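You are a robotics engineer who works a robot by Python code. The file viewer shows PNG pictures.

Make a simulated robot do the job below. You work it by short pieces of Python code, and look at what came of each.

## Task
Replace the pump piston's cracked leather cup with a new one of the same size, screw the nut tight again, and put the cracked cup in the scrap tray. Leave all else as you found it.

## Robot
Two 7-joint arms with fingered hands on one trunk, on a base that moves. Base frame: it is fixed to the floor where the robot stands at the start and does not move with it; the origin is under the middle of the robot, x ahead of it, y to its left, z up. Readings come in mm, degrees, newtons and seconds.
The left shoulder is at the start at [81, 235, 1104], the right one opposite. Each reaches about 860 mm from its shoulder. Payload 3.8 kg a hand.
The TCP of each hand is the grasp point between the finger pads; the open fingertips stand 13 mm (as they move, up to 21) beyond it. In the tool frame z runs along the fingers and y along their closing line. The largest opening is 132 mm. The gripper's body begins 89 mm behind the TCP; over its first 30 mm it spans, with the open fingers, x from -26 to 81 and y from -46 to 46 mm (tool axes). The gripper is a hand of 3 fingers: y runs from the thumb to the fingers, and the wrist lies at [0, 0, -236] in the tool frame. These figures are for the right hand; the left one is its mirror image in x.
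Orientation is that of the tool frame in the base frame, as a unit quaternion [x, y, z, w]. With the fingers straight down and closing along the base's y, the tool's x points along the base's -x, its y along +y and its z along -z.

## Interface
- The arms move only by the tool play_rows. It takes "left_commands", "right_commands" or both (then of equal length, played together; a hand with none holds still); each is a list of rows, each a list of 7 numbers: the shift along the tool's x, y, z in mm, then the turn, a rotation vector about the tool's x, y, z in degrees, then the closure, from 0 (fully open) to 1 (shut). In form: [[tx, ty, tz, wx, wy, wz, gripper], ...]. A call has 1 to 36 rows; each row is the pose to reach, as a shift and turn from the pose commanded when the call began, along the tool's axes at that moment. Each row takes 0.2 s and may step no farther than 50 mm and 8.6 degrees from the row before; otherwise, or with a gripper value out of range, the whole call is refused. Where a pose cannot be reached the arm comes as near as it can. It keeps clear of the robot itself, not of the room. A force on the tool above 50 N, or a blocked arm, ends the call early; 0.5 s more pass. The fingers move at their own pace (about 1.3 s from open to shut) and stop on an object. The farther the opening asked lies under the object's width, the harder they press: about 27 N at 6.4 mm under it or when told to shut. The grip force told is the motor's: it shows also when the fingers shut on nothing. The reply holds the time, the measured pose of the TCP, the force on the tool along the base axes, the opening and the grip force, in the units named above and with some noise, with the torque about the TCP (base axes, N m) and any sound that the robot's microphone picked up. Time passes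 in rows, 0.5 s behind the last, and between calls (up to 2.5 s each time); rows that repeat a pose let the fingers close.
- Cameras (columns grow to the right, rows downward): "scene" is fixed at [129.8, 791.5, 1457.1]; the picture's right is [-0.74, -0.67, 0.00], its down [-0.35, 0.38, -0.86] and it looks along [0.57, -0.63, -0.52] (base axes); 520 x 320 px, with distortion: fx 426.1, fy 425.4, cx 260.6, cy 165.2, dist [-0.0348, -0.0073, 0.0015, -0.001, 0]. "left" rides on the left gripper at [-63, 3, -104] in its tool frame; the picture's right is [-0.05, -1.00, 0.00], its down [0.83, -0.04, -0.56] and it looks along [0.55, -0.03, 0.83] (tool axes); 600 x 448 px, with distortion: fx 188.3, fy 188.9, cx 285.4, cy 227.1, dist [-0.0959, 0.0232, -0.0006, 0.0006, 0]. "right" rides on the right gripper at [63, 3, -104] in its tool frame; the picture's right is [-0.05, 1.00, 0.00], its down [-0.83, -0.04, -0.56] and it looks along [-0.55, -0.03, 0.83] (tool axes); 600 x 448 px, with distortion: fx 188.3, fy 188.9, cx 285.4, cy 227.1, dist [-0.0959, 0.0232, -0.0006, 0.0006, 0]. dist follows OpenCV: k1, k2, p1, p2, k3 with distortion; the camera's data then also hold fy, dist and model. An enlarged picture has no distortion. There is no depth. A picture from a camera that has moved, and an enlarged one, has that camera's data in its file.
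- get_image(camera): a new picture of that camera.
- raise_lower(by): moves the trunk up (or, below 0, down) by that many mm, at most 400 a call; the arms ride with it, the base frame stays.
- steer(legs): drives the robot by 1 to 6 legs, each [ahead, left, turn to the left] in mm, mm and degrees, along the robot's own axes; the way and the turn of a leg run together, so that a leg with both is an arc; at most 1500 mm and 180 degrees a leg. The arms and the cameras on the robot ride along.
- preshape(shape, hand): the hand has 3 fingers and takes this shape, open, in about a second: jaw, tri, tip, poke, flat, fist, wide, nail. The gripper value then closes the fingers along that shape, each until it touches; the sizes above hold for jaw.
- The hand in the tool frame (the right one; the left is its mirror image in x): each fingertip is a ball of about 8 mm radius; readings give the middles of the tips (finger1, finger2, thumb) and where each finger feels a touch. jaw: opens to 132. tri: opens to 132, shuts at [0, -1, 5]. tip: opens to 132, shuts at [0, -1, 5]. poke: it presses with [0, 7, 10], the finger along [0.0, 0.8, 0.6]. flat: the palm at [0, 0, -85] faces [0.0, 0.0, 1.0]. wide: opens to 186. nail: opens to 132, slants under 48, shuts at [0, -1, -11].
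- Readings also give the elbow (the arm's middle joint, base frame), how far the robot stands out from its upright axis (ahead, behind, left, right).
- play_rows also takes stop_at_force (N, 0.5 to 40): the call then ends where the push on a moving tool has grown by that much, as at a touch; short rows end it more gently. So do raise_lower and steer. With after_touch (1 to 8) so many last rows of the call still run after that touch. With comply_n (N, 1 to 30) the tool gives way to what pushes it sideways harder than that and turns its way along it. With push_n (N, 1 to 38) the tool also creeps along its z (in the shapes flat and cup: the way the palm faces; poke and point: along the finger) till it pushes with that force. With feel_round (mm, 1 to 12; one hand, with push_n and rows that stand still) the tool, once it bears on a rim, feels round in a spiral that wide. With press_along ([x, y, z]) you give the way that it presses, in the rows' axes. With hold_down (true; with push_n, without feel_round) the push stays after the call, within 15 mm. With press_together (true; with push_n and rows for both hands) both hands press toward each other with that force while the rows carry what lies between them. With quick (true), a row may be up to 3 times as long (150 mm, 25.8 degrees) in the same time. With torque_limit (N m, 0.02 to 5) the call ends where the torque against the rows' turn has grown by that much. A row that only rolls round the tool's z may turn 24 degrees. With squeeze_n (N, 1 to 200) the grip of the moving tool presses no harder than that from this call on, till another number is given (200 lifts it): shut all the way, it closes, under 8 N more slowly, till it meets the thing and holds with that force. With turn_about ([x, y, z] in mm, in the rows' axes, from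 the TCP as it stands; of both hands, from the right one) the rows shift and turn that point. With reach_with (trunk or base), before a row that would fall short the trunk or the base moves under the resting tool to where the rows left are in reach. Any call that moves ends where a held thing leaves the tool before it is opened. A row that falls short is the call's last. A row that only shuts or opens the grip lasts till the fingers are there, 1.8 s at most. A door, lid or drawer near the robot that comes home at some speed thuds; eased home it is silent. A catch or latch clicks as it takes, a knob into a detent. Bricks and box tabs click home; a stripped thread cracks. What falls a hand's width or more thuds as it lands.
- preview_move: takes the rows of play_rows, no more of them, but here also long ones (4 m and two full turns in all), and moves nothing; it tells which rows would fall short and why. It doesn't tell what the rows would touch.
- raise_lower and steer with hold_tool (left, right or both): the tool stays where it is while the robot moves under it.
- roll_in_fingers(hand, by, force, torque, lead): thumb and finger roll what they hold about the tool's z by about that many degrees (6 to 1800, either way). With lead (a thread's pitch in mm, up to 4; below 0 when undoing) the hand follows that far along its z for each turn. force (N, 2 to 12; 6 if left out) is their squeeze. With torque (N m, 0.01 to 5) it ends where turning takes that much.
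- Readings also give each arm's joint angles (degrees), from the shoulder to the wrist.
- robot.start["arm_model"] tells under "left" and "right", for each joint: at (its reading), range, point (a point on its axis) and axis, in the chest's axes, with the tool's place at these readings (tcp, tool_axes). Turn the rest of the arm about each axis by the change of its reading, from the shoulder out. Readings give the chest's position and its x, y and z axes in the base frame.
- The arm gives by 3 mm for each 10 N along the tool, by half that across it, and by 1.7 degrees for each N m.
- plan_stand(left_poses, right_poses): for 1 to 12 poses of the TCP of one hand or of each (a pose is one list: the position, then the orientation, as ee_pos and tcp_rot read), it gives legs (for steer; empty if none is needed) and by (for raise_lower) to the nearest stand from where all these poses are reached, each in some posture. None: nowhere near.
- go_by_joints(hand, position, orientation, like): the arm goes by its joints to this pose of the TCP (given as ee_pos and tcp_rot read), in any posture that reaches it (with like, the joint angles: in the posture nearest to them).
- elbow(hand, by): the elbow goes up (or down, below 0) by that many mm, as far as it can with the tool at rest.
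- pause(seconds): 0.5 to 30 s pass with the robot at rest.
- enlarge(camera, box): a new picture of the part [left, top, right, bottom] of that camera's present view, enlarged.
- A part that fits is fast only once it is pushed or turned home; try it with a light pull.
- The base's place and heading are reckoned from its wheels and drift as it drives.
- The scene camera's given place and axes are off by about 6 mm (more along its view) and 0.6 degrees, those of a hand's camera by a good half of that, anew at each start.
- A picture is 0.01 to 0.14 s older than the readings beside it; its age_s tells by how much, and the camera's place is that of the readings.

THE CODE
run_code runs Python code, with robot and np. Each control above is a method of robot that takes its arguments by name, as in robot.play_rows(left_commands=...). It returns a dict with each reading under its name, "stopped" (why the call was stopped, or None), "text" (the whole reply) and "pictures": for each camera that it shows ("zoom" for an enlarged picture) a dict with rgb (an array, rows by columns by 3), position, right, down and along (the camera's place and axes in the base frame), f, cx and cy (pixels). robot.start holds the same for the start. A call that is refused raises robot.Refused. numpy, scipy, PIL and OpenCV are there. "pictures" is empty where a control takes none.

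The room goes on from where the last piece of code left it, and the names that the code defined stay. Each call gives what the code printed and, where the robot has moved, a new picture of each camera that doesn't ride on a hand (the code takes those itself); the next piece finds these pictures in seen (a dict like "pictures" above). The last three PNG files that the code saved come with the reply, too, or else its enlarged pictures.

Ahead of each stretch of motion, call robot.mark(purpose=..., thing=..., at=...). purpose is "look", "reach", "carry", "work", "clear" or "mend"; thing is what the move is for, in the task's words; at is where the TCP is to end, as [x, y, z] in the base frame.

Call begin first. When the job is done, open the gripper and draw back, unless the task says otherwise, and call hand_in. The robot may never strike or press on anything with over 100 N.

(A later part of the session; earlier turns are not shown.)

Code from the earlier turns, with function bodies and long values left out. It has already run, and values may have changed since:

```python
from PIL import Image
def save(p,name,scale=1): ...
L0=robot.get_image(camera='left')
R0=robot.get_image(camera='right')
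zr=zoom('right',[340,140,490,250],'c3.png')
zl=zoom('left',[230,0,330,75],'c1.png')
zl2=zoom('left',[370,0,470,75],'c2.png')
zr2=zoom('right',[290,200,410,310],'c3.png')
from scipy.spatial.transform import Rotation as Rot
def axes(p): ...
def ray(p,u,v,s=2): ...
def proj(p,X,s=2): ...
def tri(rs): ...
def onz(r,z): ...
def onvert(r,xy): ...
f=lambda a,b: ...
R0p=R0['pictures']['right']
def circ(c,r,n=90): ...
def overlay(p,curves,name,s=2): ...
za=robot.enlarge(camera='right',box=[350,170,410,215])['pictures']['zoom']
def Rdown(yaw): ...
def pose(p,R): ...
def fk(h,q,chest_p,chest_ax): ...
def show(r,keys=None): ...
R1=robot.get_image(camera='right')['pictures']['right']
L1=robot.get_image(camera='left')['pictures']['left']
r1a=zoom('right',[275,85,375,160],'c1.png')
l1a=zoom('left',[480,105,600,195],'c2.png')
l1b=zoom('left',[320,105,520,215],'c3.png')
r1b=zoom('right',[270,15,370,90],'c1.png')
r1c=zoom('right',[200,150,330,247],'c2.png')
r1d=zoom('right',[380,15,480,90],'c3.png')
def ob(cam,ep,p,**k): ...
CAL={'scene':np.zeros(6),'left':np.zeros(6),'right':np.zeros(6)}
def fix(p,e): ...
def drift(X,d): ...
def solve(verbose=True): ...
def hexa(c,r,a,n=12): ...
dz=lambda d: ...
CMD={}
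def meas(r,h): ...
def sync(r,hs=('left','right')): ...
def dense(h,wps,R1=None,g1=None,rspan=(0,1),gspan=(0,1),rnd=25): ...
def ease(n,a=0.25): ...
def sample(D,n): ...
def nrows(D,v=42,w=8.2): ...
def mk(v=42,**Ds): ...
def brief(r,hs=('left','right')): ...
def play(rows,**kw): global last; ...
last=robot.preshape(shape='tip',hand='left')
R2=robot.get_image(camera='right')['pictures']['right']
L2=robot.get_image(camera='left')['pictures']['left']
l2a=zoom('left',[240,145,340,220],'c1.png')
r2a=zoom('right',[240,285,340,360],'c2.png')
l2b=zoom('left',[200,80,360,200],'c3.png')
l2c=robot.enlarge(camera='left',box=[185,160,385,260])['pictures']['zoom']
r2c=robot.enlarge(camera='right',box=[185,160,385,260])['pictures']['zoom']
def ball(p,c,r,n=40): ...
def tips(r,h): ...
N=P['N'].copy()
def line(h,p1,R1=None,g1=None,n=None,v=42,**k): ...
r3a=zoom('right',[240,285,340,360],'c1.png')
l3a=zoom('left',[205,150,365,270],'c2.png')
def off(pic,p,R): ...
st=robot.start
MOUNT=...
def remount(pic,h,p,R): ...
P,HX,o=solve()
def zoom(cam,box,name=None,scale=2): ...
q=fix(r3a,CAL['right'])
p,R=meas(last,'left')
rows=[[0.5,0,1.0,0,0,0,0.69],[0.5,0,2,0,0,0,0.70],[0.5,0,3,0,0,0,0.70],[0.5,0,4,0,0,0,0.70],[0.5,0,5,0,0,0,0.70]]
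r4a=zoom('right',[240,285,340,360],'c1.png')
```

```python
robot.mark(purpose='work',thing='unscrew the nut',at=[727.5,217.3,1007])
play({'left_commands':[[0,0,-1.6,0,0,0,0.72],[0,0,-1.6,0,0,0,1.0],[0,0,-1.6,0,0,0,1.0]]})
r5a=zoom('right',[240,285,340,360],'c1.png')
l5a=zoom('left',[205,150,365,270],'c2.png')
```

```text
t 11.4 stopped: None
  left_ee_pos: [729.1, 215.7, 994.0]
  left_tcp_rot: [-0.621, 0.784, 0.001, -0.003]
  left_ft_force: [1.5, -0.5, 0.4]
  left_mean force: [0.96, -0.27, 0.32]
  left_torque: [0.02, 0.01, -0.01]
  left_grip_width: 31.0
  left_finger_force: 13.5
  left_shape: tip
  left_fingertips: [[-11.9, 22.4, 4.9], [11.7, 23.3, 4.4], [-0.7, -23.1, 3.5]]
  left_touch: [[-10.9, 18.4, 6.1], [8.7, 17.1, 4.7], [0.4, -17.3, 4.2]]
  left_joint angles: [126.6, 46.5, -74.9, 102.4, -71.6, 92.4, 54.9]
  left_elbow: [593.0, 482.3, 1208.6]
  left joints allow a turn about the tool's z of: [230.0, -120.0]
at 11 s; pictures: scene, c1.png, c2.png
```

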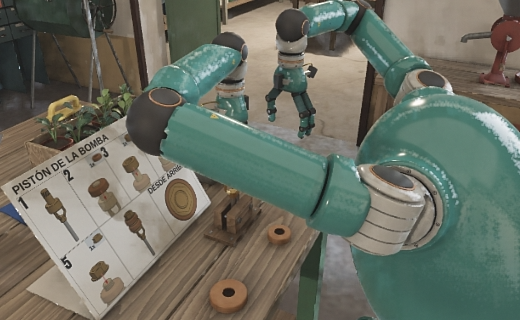

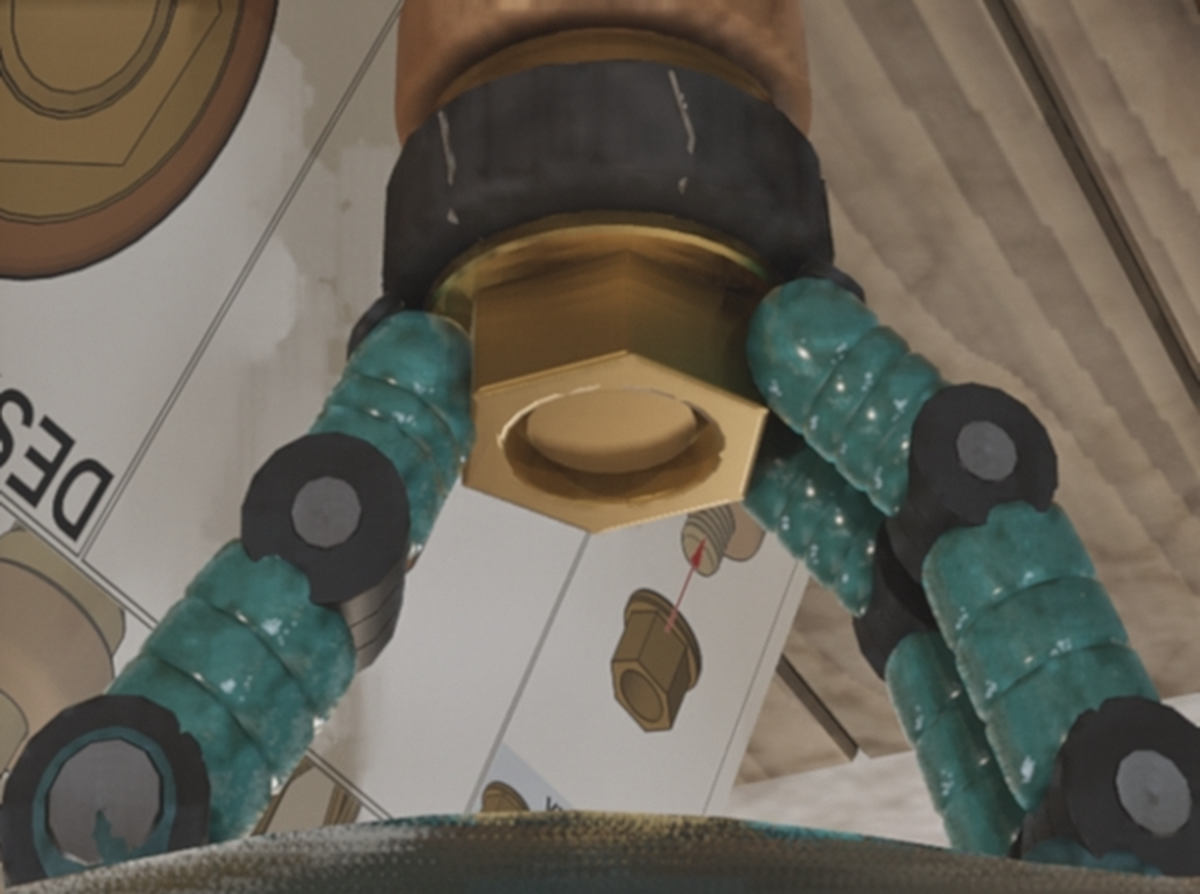

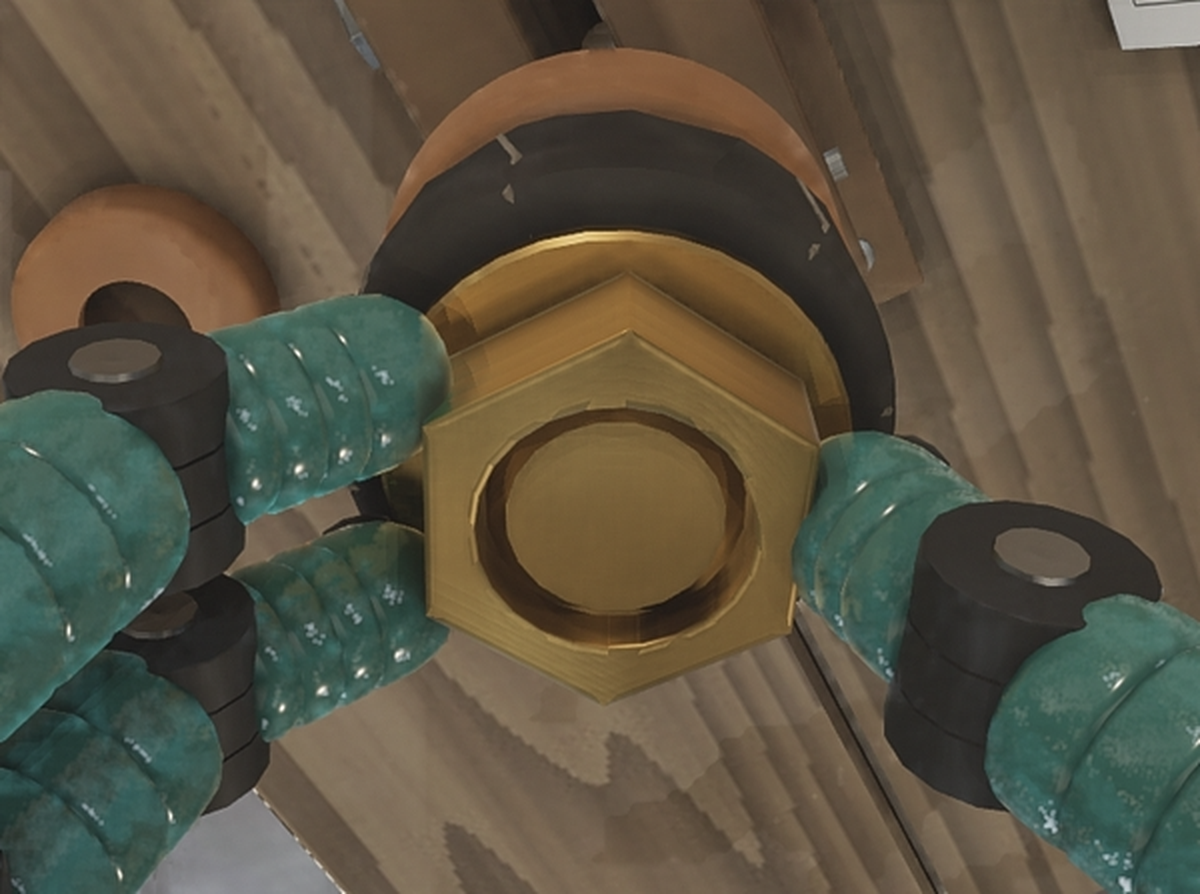

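```python
angs=[-3,-8,-15,-25,-40,-58,-78,-95,-105]
rows=[[0,0,2.0*a/360,0,0,a,1.0] for a in angs]
play({'left_commands':rows},torque_limit=1.5)
r6a=zoom('right',[240,285,340,360],'c1.png')
l6a=zoom('left',[205,150,365,270],'c2.png')
```

```text
t 13.6 stopped: None
  left_ee_pos: [729.3, 216.6, 995.1]
  left_tcp_rot: [1.0, 0.021, -0.001, 0.003]
  left_ft_force: [2.4, 1.4, 0.9]
  left_torque: [-0.21, -0.05, -0.08]
  left_grip_width: 30.6
  left_finger_force: 27.0
  left_shape: tip
  left_fingertips: [[-12.4, 22.2, 4.9], [12.1, 21.6, 5.2], [-0.2, -21.9, 3.3]]
  left_touch: [[-8.7, 19.3, 9.1], [8.0, 18.5, 9.2], [-0.6, -16.7, 3.9]]
  left_joint angles: [136.1, 48.2, -87.3, 102.6, -65.0, 83.6, 156.8]
  left_elbow: [575.9, 474.8, 1250.9]
  left joints allow a turn about the tool's z of: [330.0, -40.0]
at 14 s; pictures: scene, c1.png, c2.png
```

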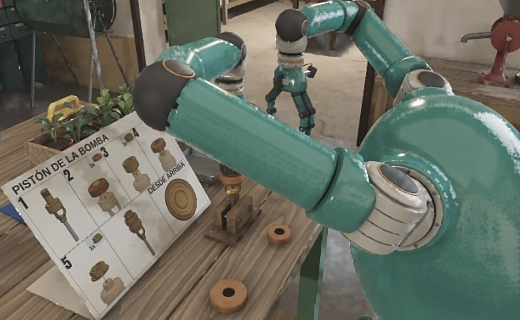

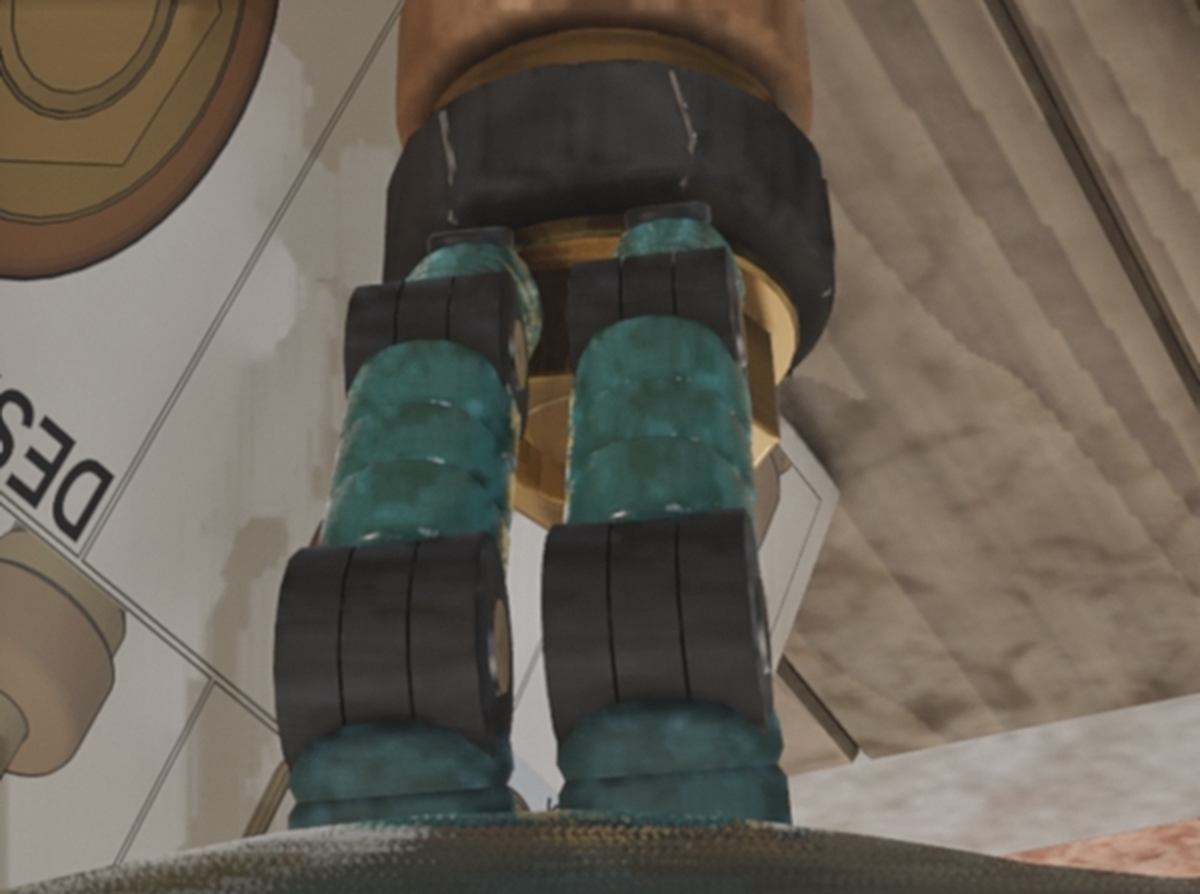

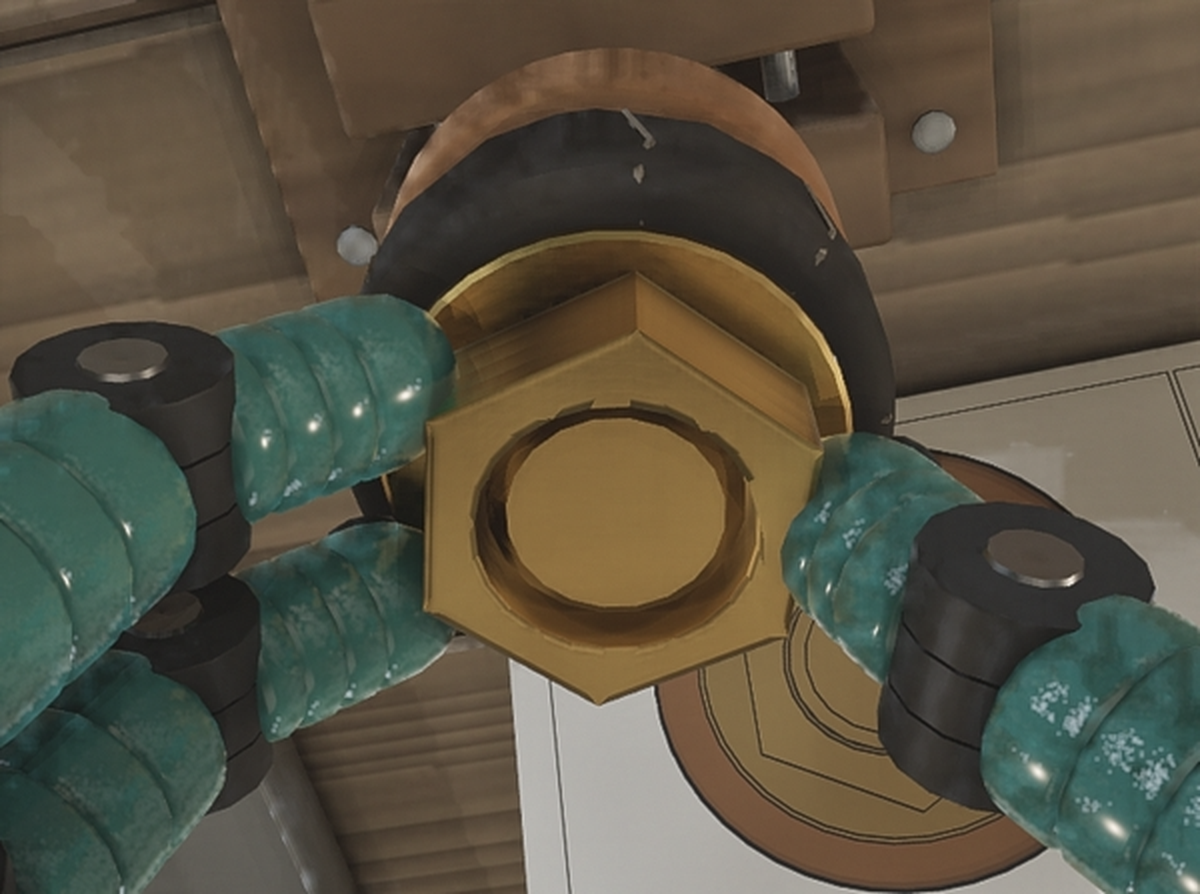

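```python
a=Image.fromarray(r5a['rgb']).crop((250,90,410,200)).resize((960,660),Image.LANCZOS)
b=Image.fromarray(r6a['rgb']).crop((250,90,410,200)).resize((960,660),Image.LANCZOS)
im=Image.new('RGB',(960,1320)); im.paste(a,(0,0)); im.paste(b,(0,660)); im.save('c1.png')
for z in (r4a,r5a,r6a):
    g=z['rgb'].astype(float); col=(g[98:122,292:306,0]-g[98:122,292:306,2]).mean(1); print(np.round(col))
q=fix(r6a,CAL['right']); print(proj(q,[N+[0,-22.5,-15],N+[0,-22.5,-14]],1))
```

```text
[ 7.  7.  7.  7.  8. 12. 20. 27. 30. 30. 30. 31. 34. 40. 52. 64. 71. 75.
 79. 82. 83. 81. 77. 74.]
[ 7.  7.  6.  6.  5.  7. 11. 17. 23. 26. 28. 30. 32. 39. 50. 61. 68. 72.
 77. 81. 82. 80. 76. 73.]
[ 3.  2.  2.  2.  2.  2.  2.  2.  5.  9. 13. 16. 17. 18. 20. 23. 27. 32.
 36. 42. 52. 63. 71. 73.]
[[288.8 103.1]
 [288.8 106.9]]
at 14 s; pictures: c1.png
```

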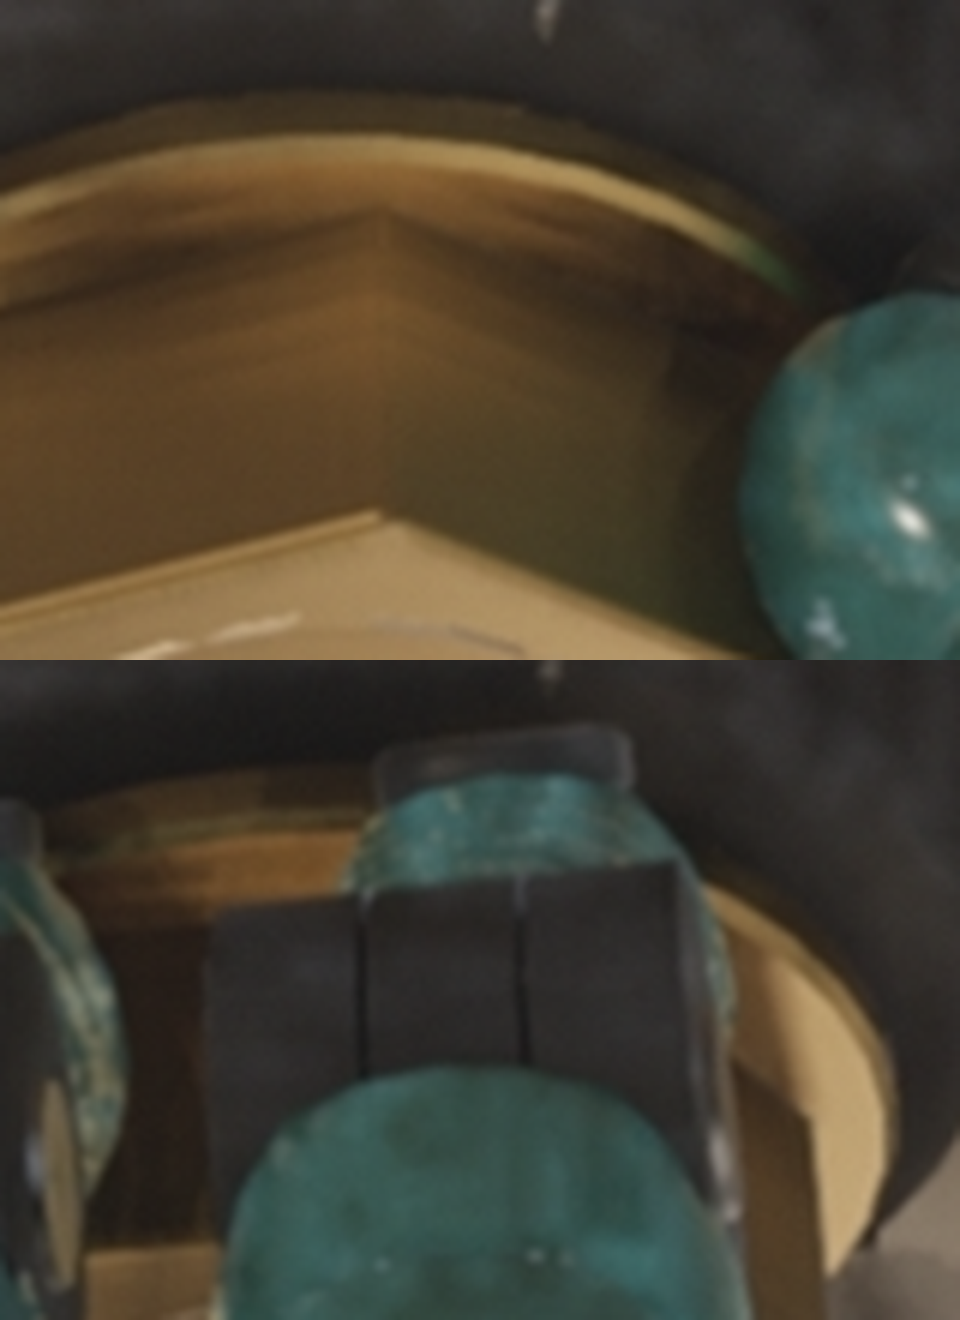

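```python
OPEN=0.655
def prof(total,n=15,a=0.14): return total*ease(n,a)
print(np.abs(np.diff(np.r_[0,prof(300)])).max())
def unscrew(dz0,rise,extra,ang=300):
    rows=[[0,0,0,0,0,0,OPEN]]
    for a in prof(ang): rows.append([0,0,-dz0*a/ang,0,0,a,OPEN])
    rows.append([0,0,-dz0,0,0,ang,1.0])
    for a in prof(ang):
        u=a/ang; rows.append([0,0,-dz0-rise*u-extra*max(0,(u-.6)/.4),0,0,ang-a,1.0])
    return {'left_commands':np.round(rows,3).tolist()}
turned=103
rows=unscrew(0.1,2.3*300/360,1.0)
print(robot.preview_move(**rows)['text'])
play(rows); turned+=300
r7a=zoom('right',[240,285,340,360],'c1.png')
l7a=zoom('left',[205,150,365,270],'c2.png')
g=r7a['rgb'].astype(float); print(np.round((g[98:135,292:306,0]-g[98:135,292:306,2]).mean(1)))
```

```text
23.2558139534884
every row is in reach
left fingertips at the last pose, as now bent (base frame): [[717.0, 194.0, 992.0], [741.0, 195.0, 992.0], [727.0, 240.0, 994.0]]
t 22.3 stopped: None
  left_ee_pos: [727.8, 216.6, 994.7]
  left_tcp_rot: [1.0, 0.018, -0.001, 0.003]
  left_ft_force: [-1.1, 1.8, -1.5]
  left_torque: [-0.09, 0.02, -0.04]
  left_grip_width: 31.1
  left_finger_force: 26.7
  left_shape: tip
  left_fingertips: [[-12.4, 22.2, 4.9], [12.1, 21.6, 5.2], [-0.2, -21.9, 3.3]]
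  left_touch: [[-8.9, 18.9, 9.3], [9.0, 18.7, 8.1], [-0.6, -18.0, 3.9]]
  left_joint angles: [139.3, 47.9, -92.7, 102.6, -62.3, 80.0, 154.6]
  left_elbow: [567.4, 468.1, 1268.4]
  left joints allow a turn about the tool's z of: [330.0, -40.0]
[ 3.  2.  2.  1.  2.  2.  2.  2.  2.  2.  2.  2.  2.  3.  7. 16. 27. 36.
 40. 41. 41. 41. 41. 40. 41. 45. 55. 70. 82. 86. 86. 84. 83. 83. 84. 83.
 81.]
at 22 s; pictures: scene, c1.png, c2.png
```

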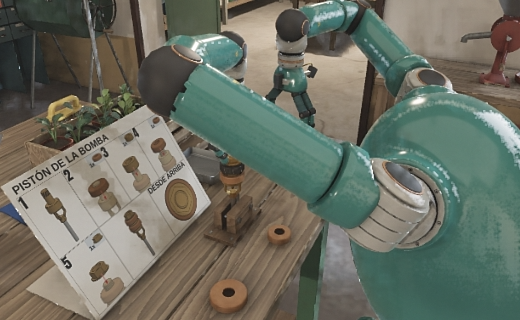

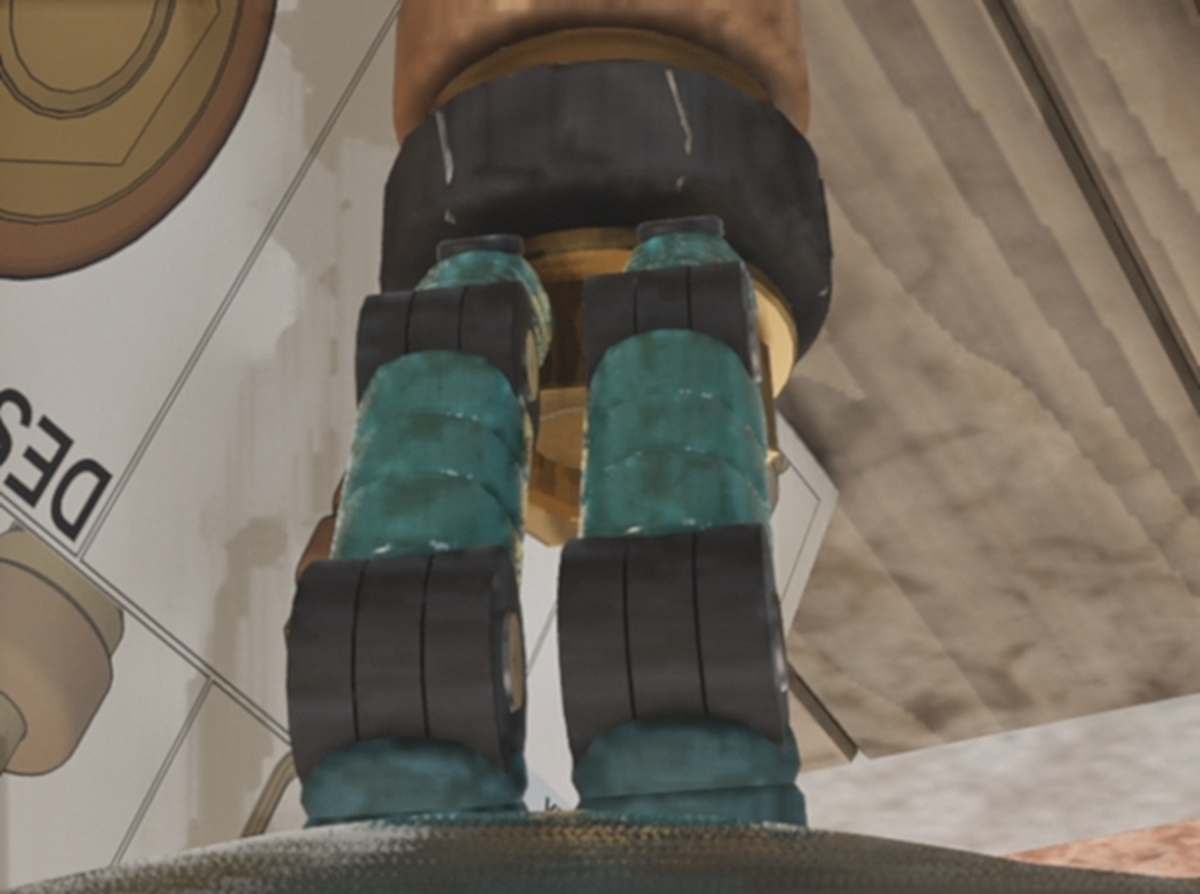

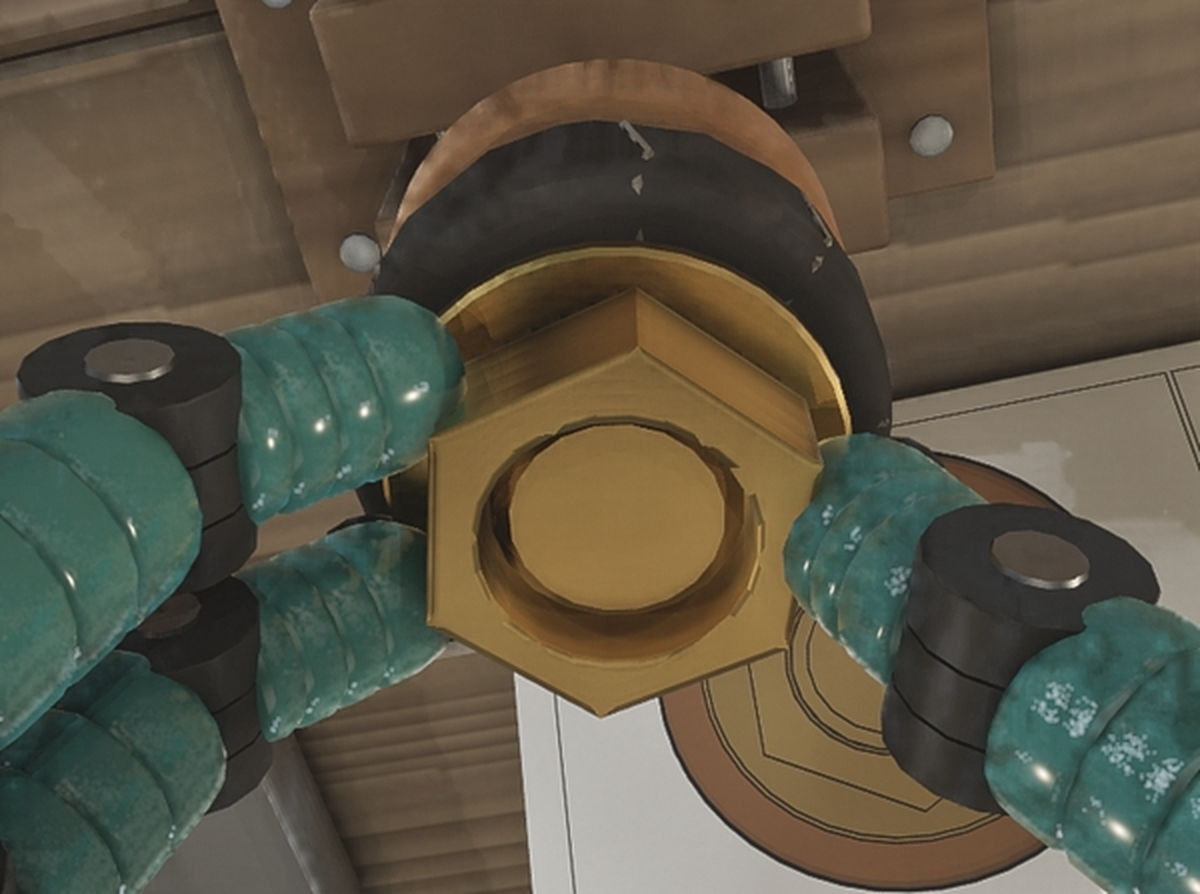

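```python
ZG=CMD['left'][0][2]-3.6   # commanded TCP height for a tight nut
def edge(z):
    g=z['rgb'].astype(float); c=(g[98:175,292:306,0]-g[98:175,292:306,2]).mean(1); return np.round(c)
def quiet_play(rows,**kw):
    import io,contextlib
    with contextlib.redirect_stdout(io.StringIO()): r=play(rows,**kw)
    h='left' if 'left_commands' in rows else 'right'
    print('t',r['clock'],r['stopped'],r[h+'_ee_pos'],'F',r[h+'_ft_force'],'T',r[h+'_torque'],'w',r[h+'_grip_width'],r[h+'_finger_force'],r.get(h+'_touch'),[l for l in r['text'].split('\n') if 'sound' in l or 'heard' in l])
    return r
for i in range(3):
    dz0=ZG+2.0*turned/360-CMD['left'][0][2]
    r=quiet_play(unscrew(dz0,2.0*300/360,1.6)); turned+=300
    if r['stopped'] or r['left_ft_force'][2]>-1.2: break
print('turned',turned)
r8a=zoom('right',[240,285,340,360],'c1.png')
l8a=zoom('left',[205,150,365,270],'c2.png'); print(edge(r8a))
```

```text
t 30.8 None [728.5, 217.4, 998.5] F [3.6, 0.0, -3.7] T [-0.21, 0.01, -0.04] w 30.5 26.9 [[-8.5, 20.1, 12.8], [7.0, 19.6, 11.0], [-0.3, -17.3, 3.1]] []
t 39.6 None [728.7, 216.8, 999.4] F [1.9, 3.3, -3.0] T [-0.17, -0.02, -0.05] w 28.9 27.1 [[-7.5, 21.5, 13.6], [6.9, 21.2, 10.6], [-1.2, -17.4, 4.1]] []
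t 48.0 None [728.6, 217.1, 1001.3] F [-1.4, 1.3, -1.6] T [0.02, 0.01, 0.02] w 30.1 27.1 [[-8.1, 19.8, 12.1], [7.9, 21.9, 9.7], [-0.7, -18.2, 5.0]] []
turned 1303
[ 4.  3.  3.  3.  3.  3.  3.  3.  3.  3.  3.  3.  2.  2.  2.  2.  3.  3.
  2.  2.  2.  2.  2.  2.  2.  2.  2.  2.  2.  2.  4. 10. 20. 30. 36. 39.
 42. 44. 46. 46. 46. 46. 44. 42. 40. 41. 48. 59. 68. 71. 72. 71. 70. 70.
 69. 68. 67. 66. 65. 62. 58. 50. 41. 31. 22. 14.  9.  6.  5.  5.  5.  5.
  6.  6.  6.  6.  5.]
at 48 s; pictures: scene, c1.png, c2.png
```

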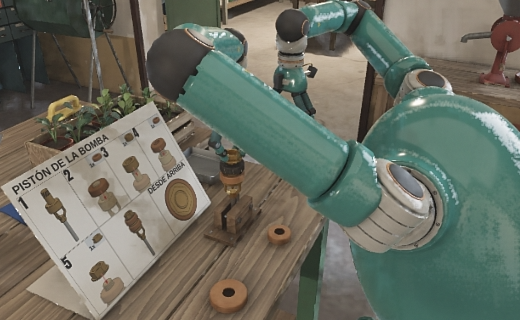

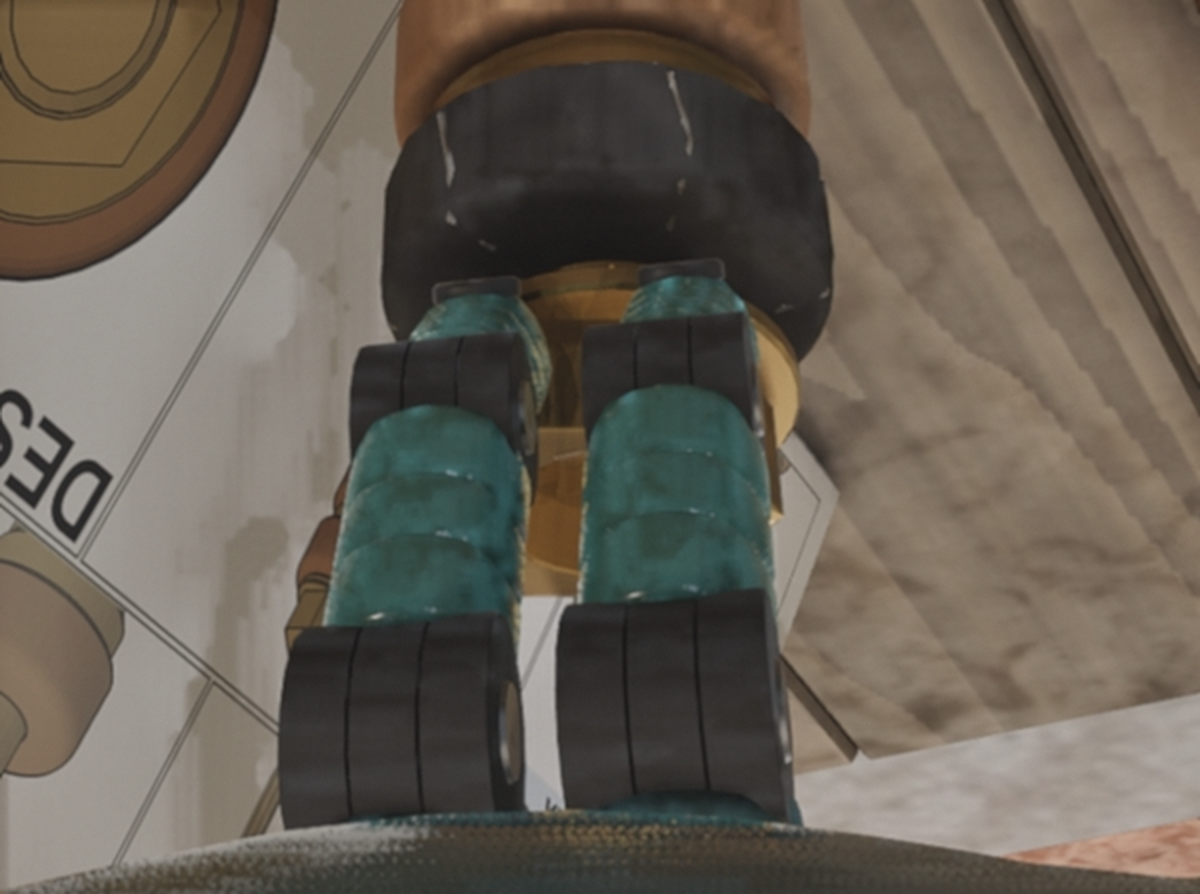

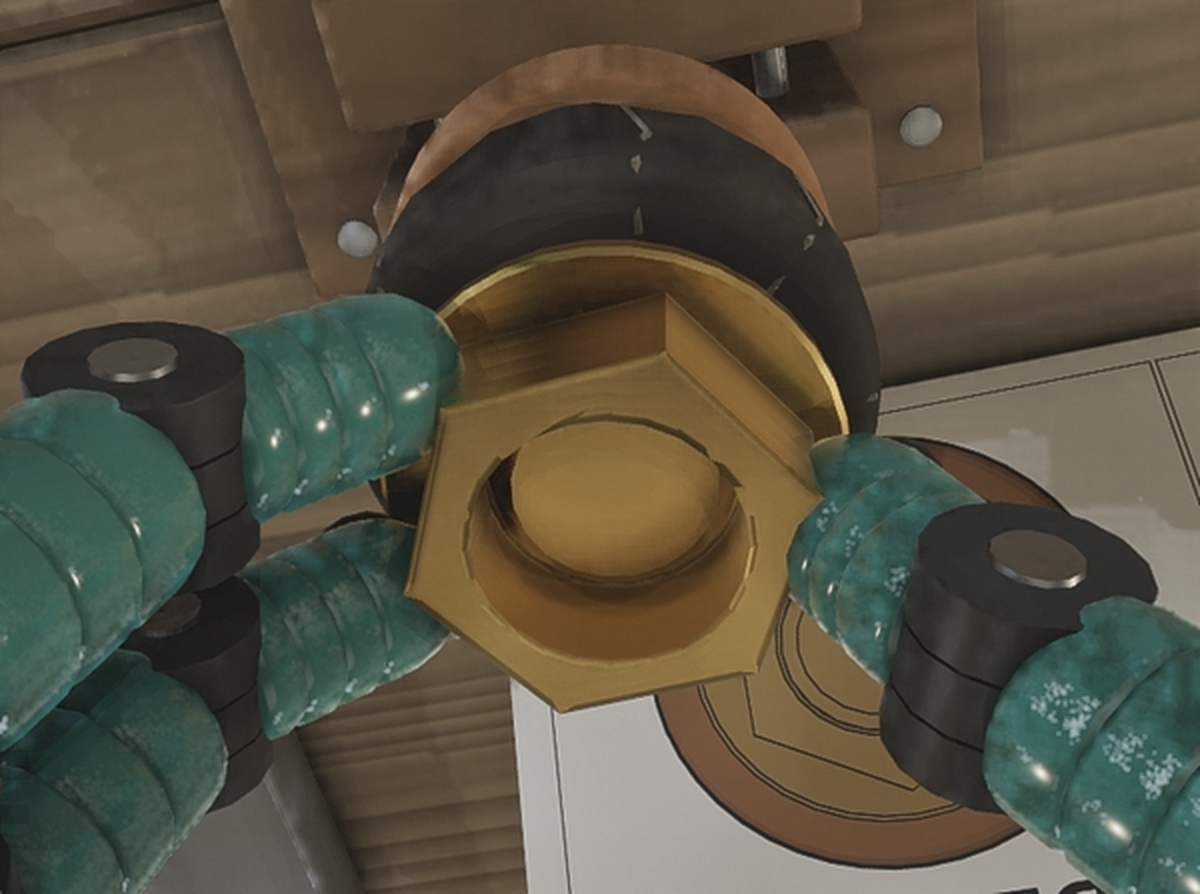

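```python
nutz=6.6; PITCH=1.8
dz0=ZG+nutz+0.2-CMD['left'][0][2]; print(dz0)
r=quiet_play(unscrew(dz0,PITCH*312/360,1.6,ang=312) if False else (lambda rr:rr)(None) or None) if False else None
def unscrew(dz0,rise,extra,ang=300,n=15):
    rows=[[0,0,0,0,0,0,OPEN]]
    for a in prof(ang,n,0.12): rows.append([0,0,-dz0*a/ang,0,0,a,OPEN])
    rows.append([0,0,-dz0,0,0,ang,1.0])
    for a in prof(ang,n,0.12):
        u=a/ang; rows.append([0,0,-dz0-rise*u-extra*max(0,(u-.6)/.4),0,0,ang-a,1.0])
    return {'left_commands':np.round(rows,3).tolist()}
r=quiet_play(unscrew(dz0,PITCH*312/360,1.6,ang=312)); turned+=300
r9a=zoom('right',[240,285,340,360],'c1.png')
l9a=zoom('left',[205,150,365,270],'c2.png'); print(edge(r9a))
```

```text
-2.0389999999999873
t 56.8 None [727.5, 218.5, 1004.5] F [-0.9, 1.8, -1.5] T [0.01, -0.01, 0.04] w 29.8 27.1 [[-6.5, 19.2, 8.9], [9.3, 20.8, 8.8], [-0.4, -16.5, 5.2]] []
[ 4.  4.  4.  4.  4.  4.  4.  4.  3.  3.  3.  3.  3.  3.  4.  4.  4.  4.
  3.  3.  3.  3.  3.  3.  3.  3.  3.  3.  2.  2.  4.  9. 19. 31. 40. 44.
 44. 42. 40. 40. 43. 47. 51. 52. 52. 52. 52. 52. 52. 52. 50. 49. 50. 55.
 62. 68. 71. 72. 71. 70. 68. 66. 66. 65. 65. 63. 59. 52. 45. 39. 34. 27.
 18. 11.  8.  7.  7.]
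at 57 s; pictures: scene, c1.png, c2.png
```

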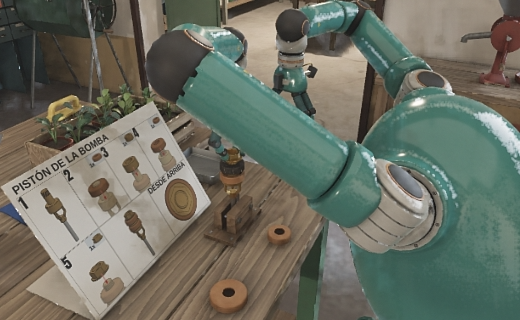

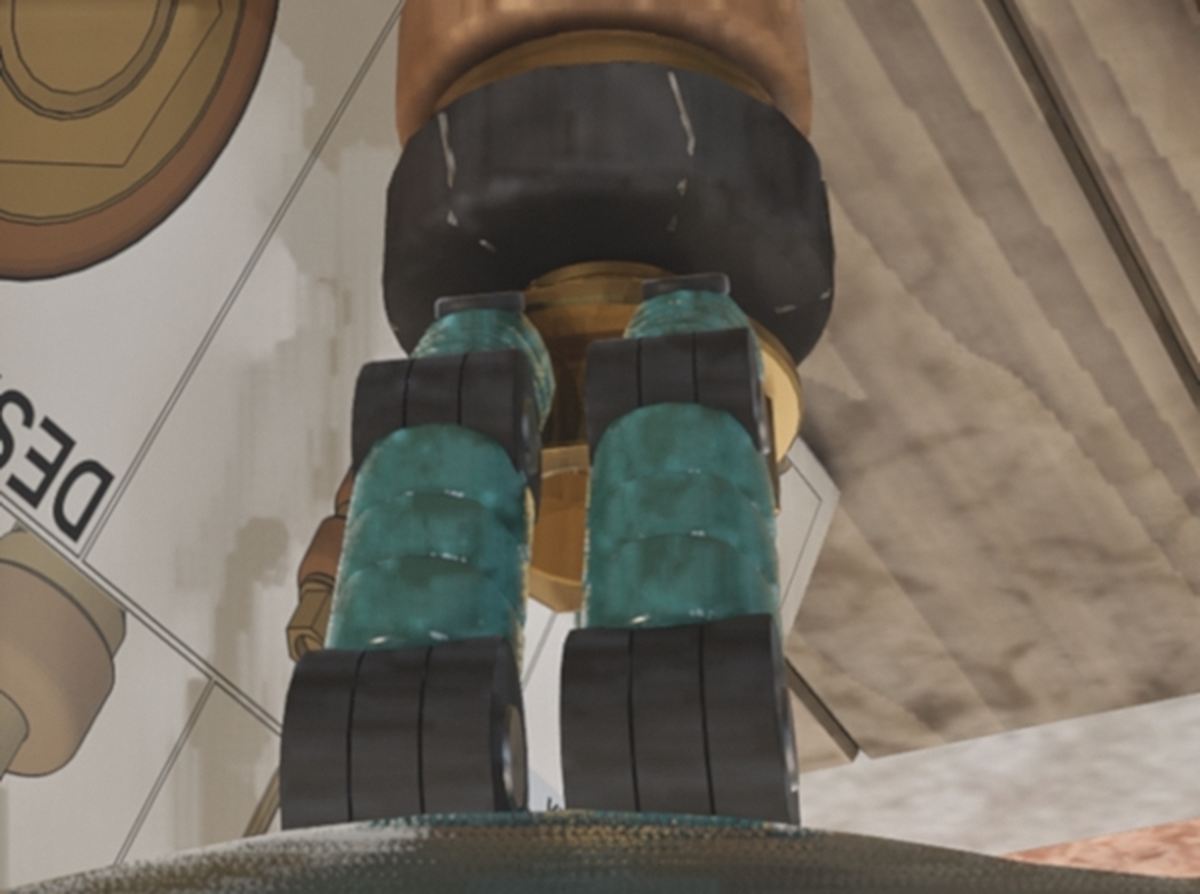

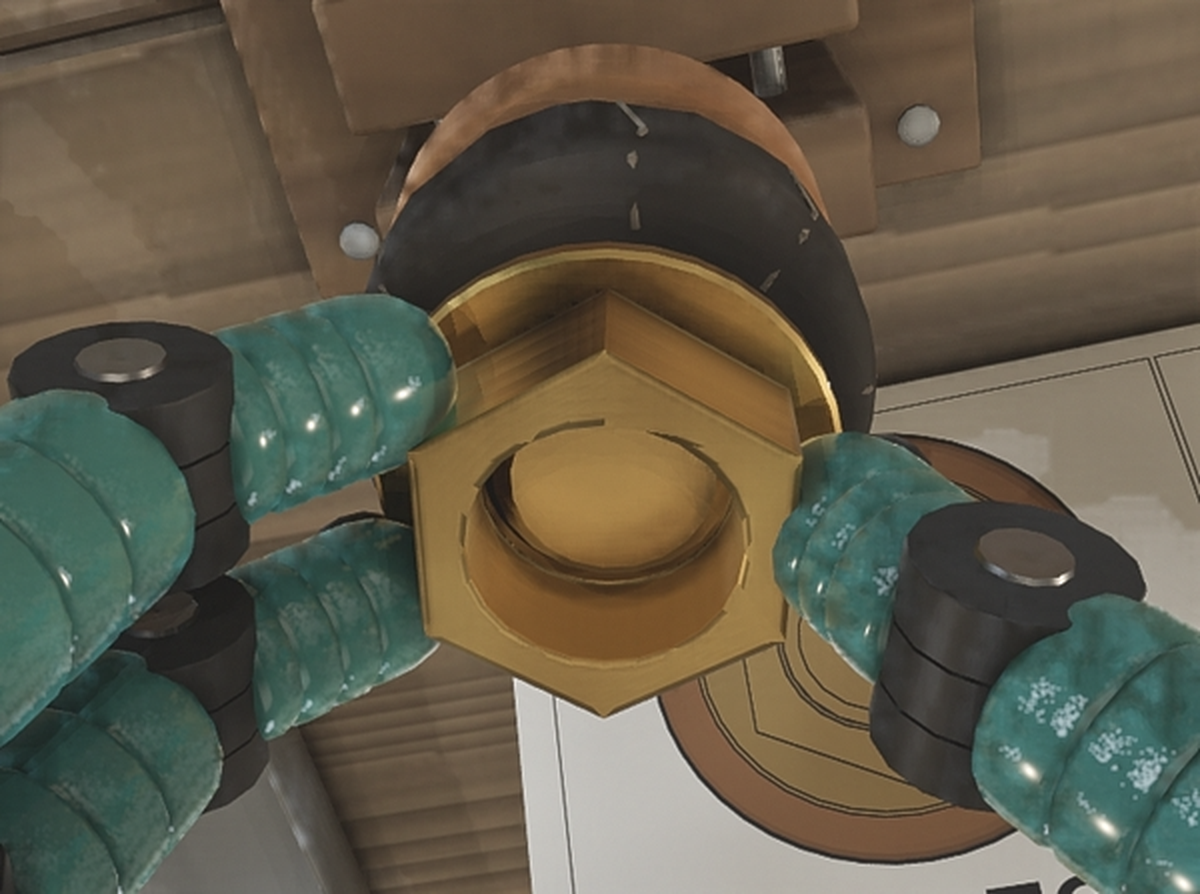

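```python
PITCH=2.0
for ang in (297,300):
    dz0=ZG+PITCH*turned/360+0.2-CMD['left'][0][2]
    r=quiet_play(unscrew(dz0,PITCH*ang/360,2.0,ang=ang)); turned+=300
    r10a=zoom('right',[240,285,340,360],'c1.png' if ang==300 else 'c3.png'); print(edge(r10a))
    if r['stopped'] or r['left_ft_force'][2]>-1.6: break
print(turned,CMD['left'][0][2]-ZG)
l10a=zoom('left',[205,150,365,270],'c2.png')
```

```text
t 65.6 None [728.7, 217.1, 1005.2] F [-3.9, 1.4, -1.4] T [0.04, 0.01, 0.0] w 29.8 26.8 [[-7.1, 16.4, 4.4], [11.1, 15.9, 5.2], [0.8, -16.9, 2.5]] []
[ 4.  4.  4.  4.  4.  4.  4.  4.  4.  4.  4.  4.  4.  3.  3.  4.  4.  4.
  3.  3.  3.  4.  4.  3.  3.  3.  3.  3.  3.  3.  3.  6. 14. 26. 36. 42.
 43. 42. 40. 39. 40. 42. 44. 47. 50. 53. 54. 54. 54. 53. 52. 49. 46. 45.
 48. 57. 67. 74. 75. 73. 69. 66. 62. 59. 56. 53. 49. 44. 38. 34. 32. 33.
 34. 34. 34. 36. 39.]
1903 12.756000000000085
at 66 s; pictures: scene, c3.png, c2.png
```

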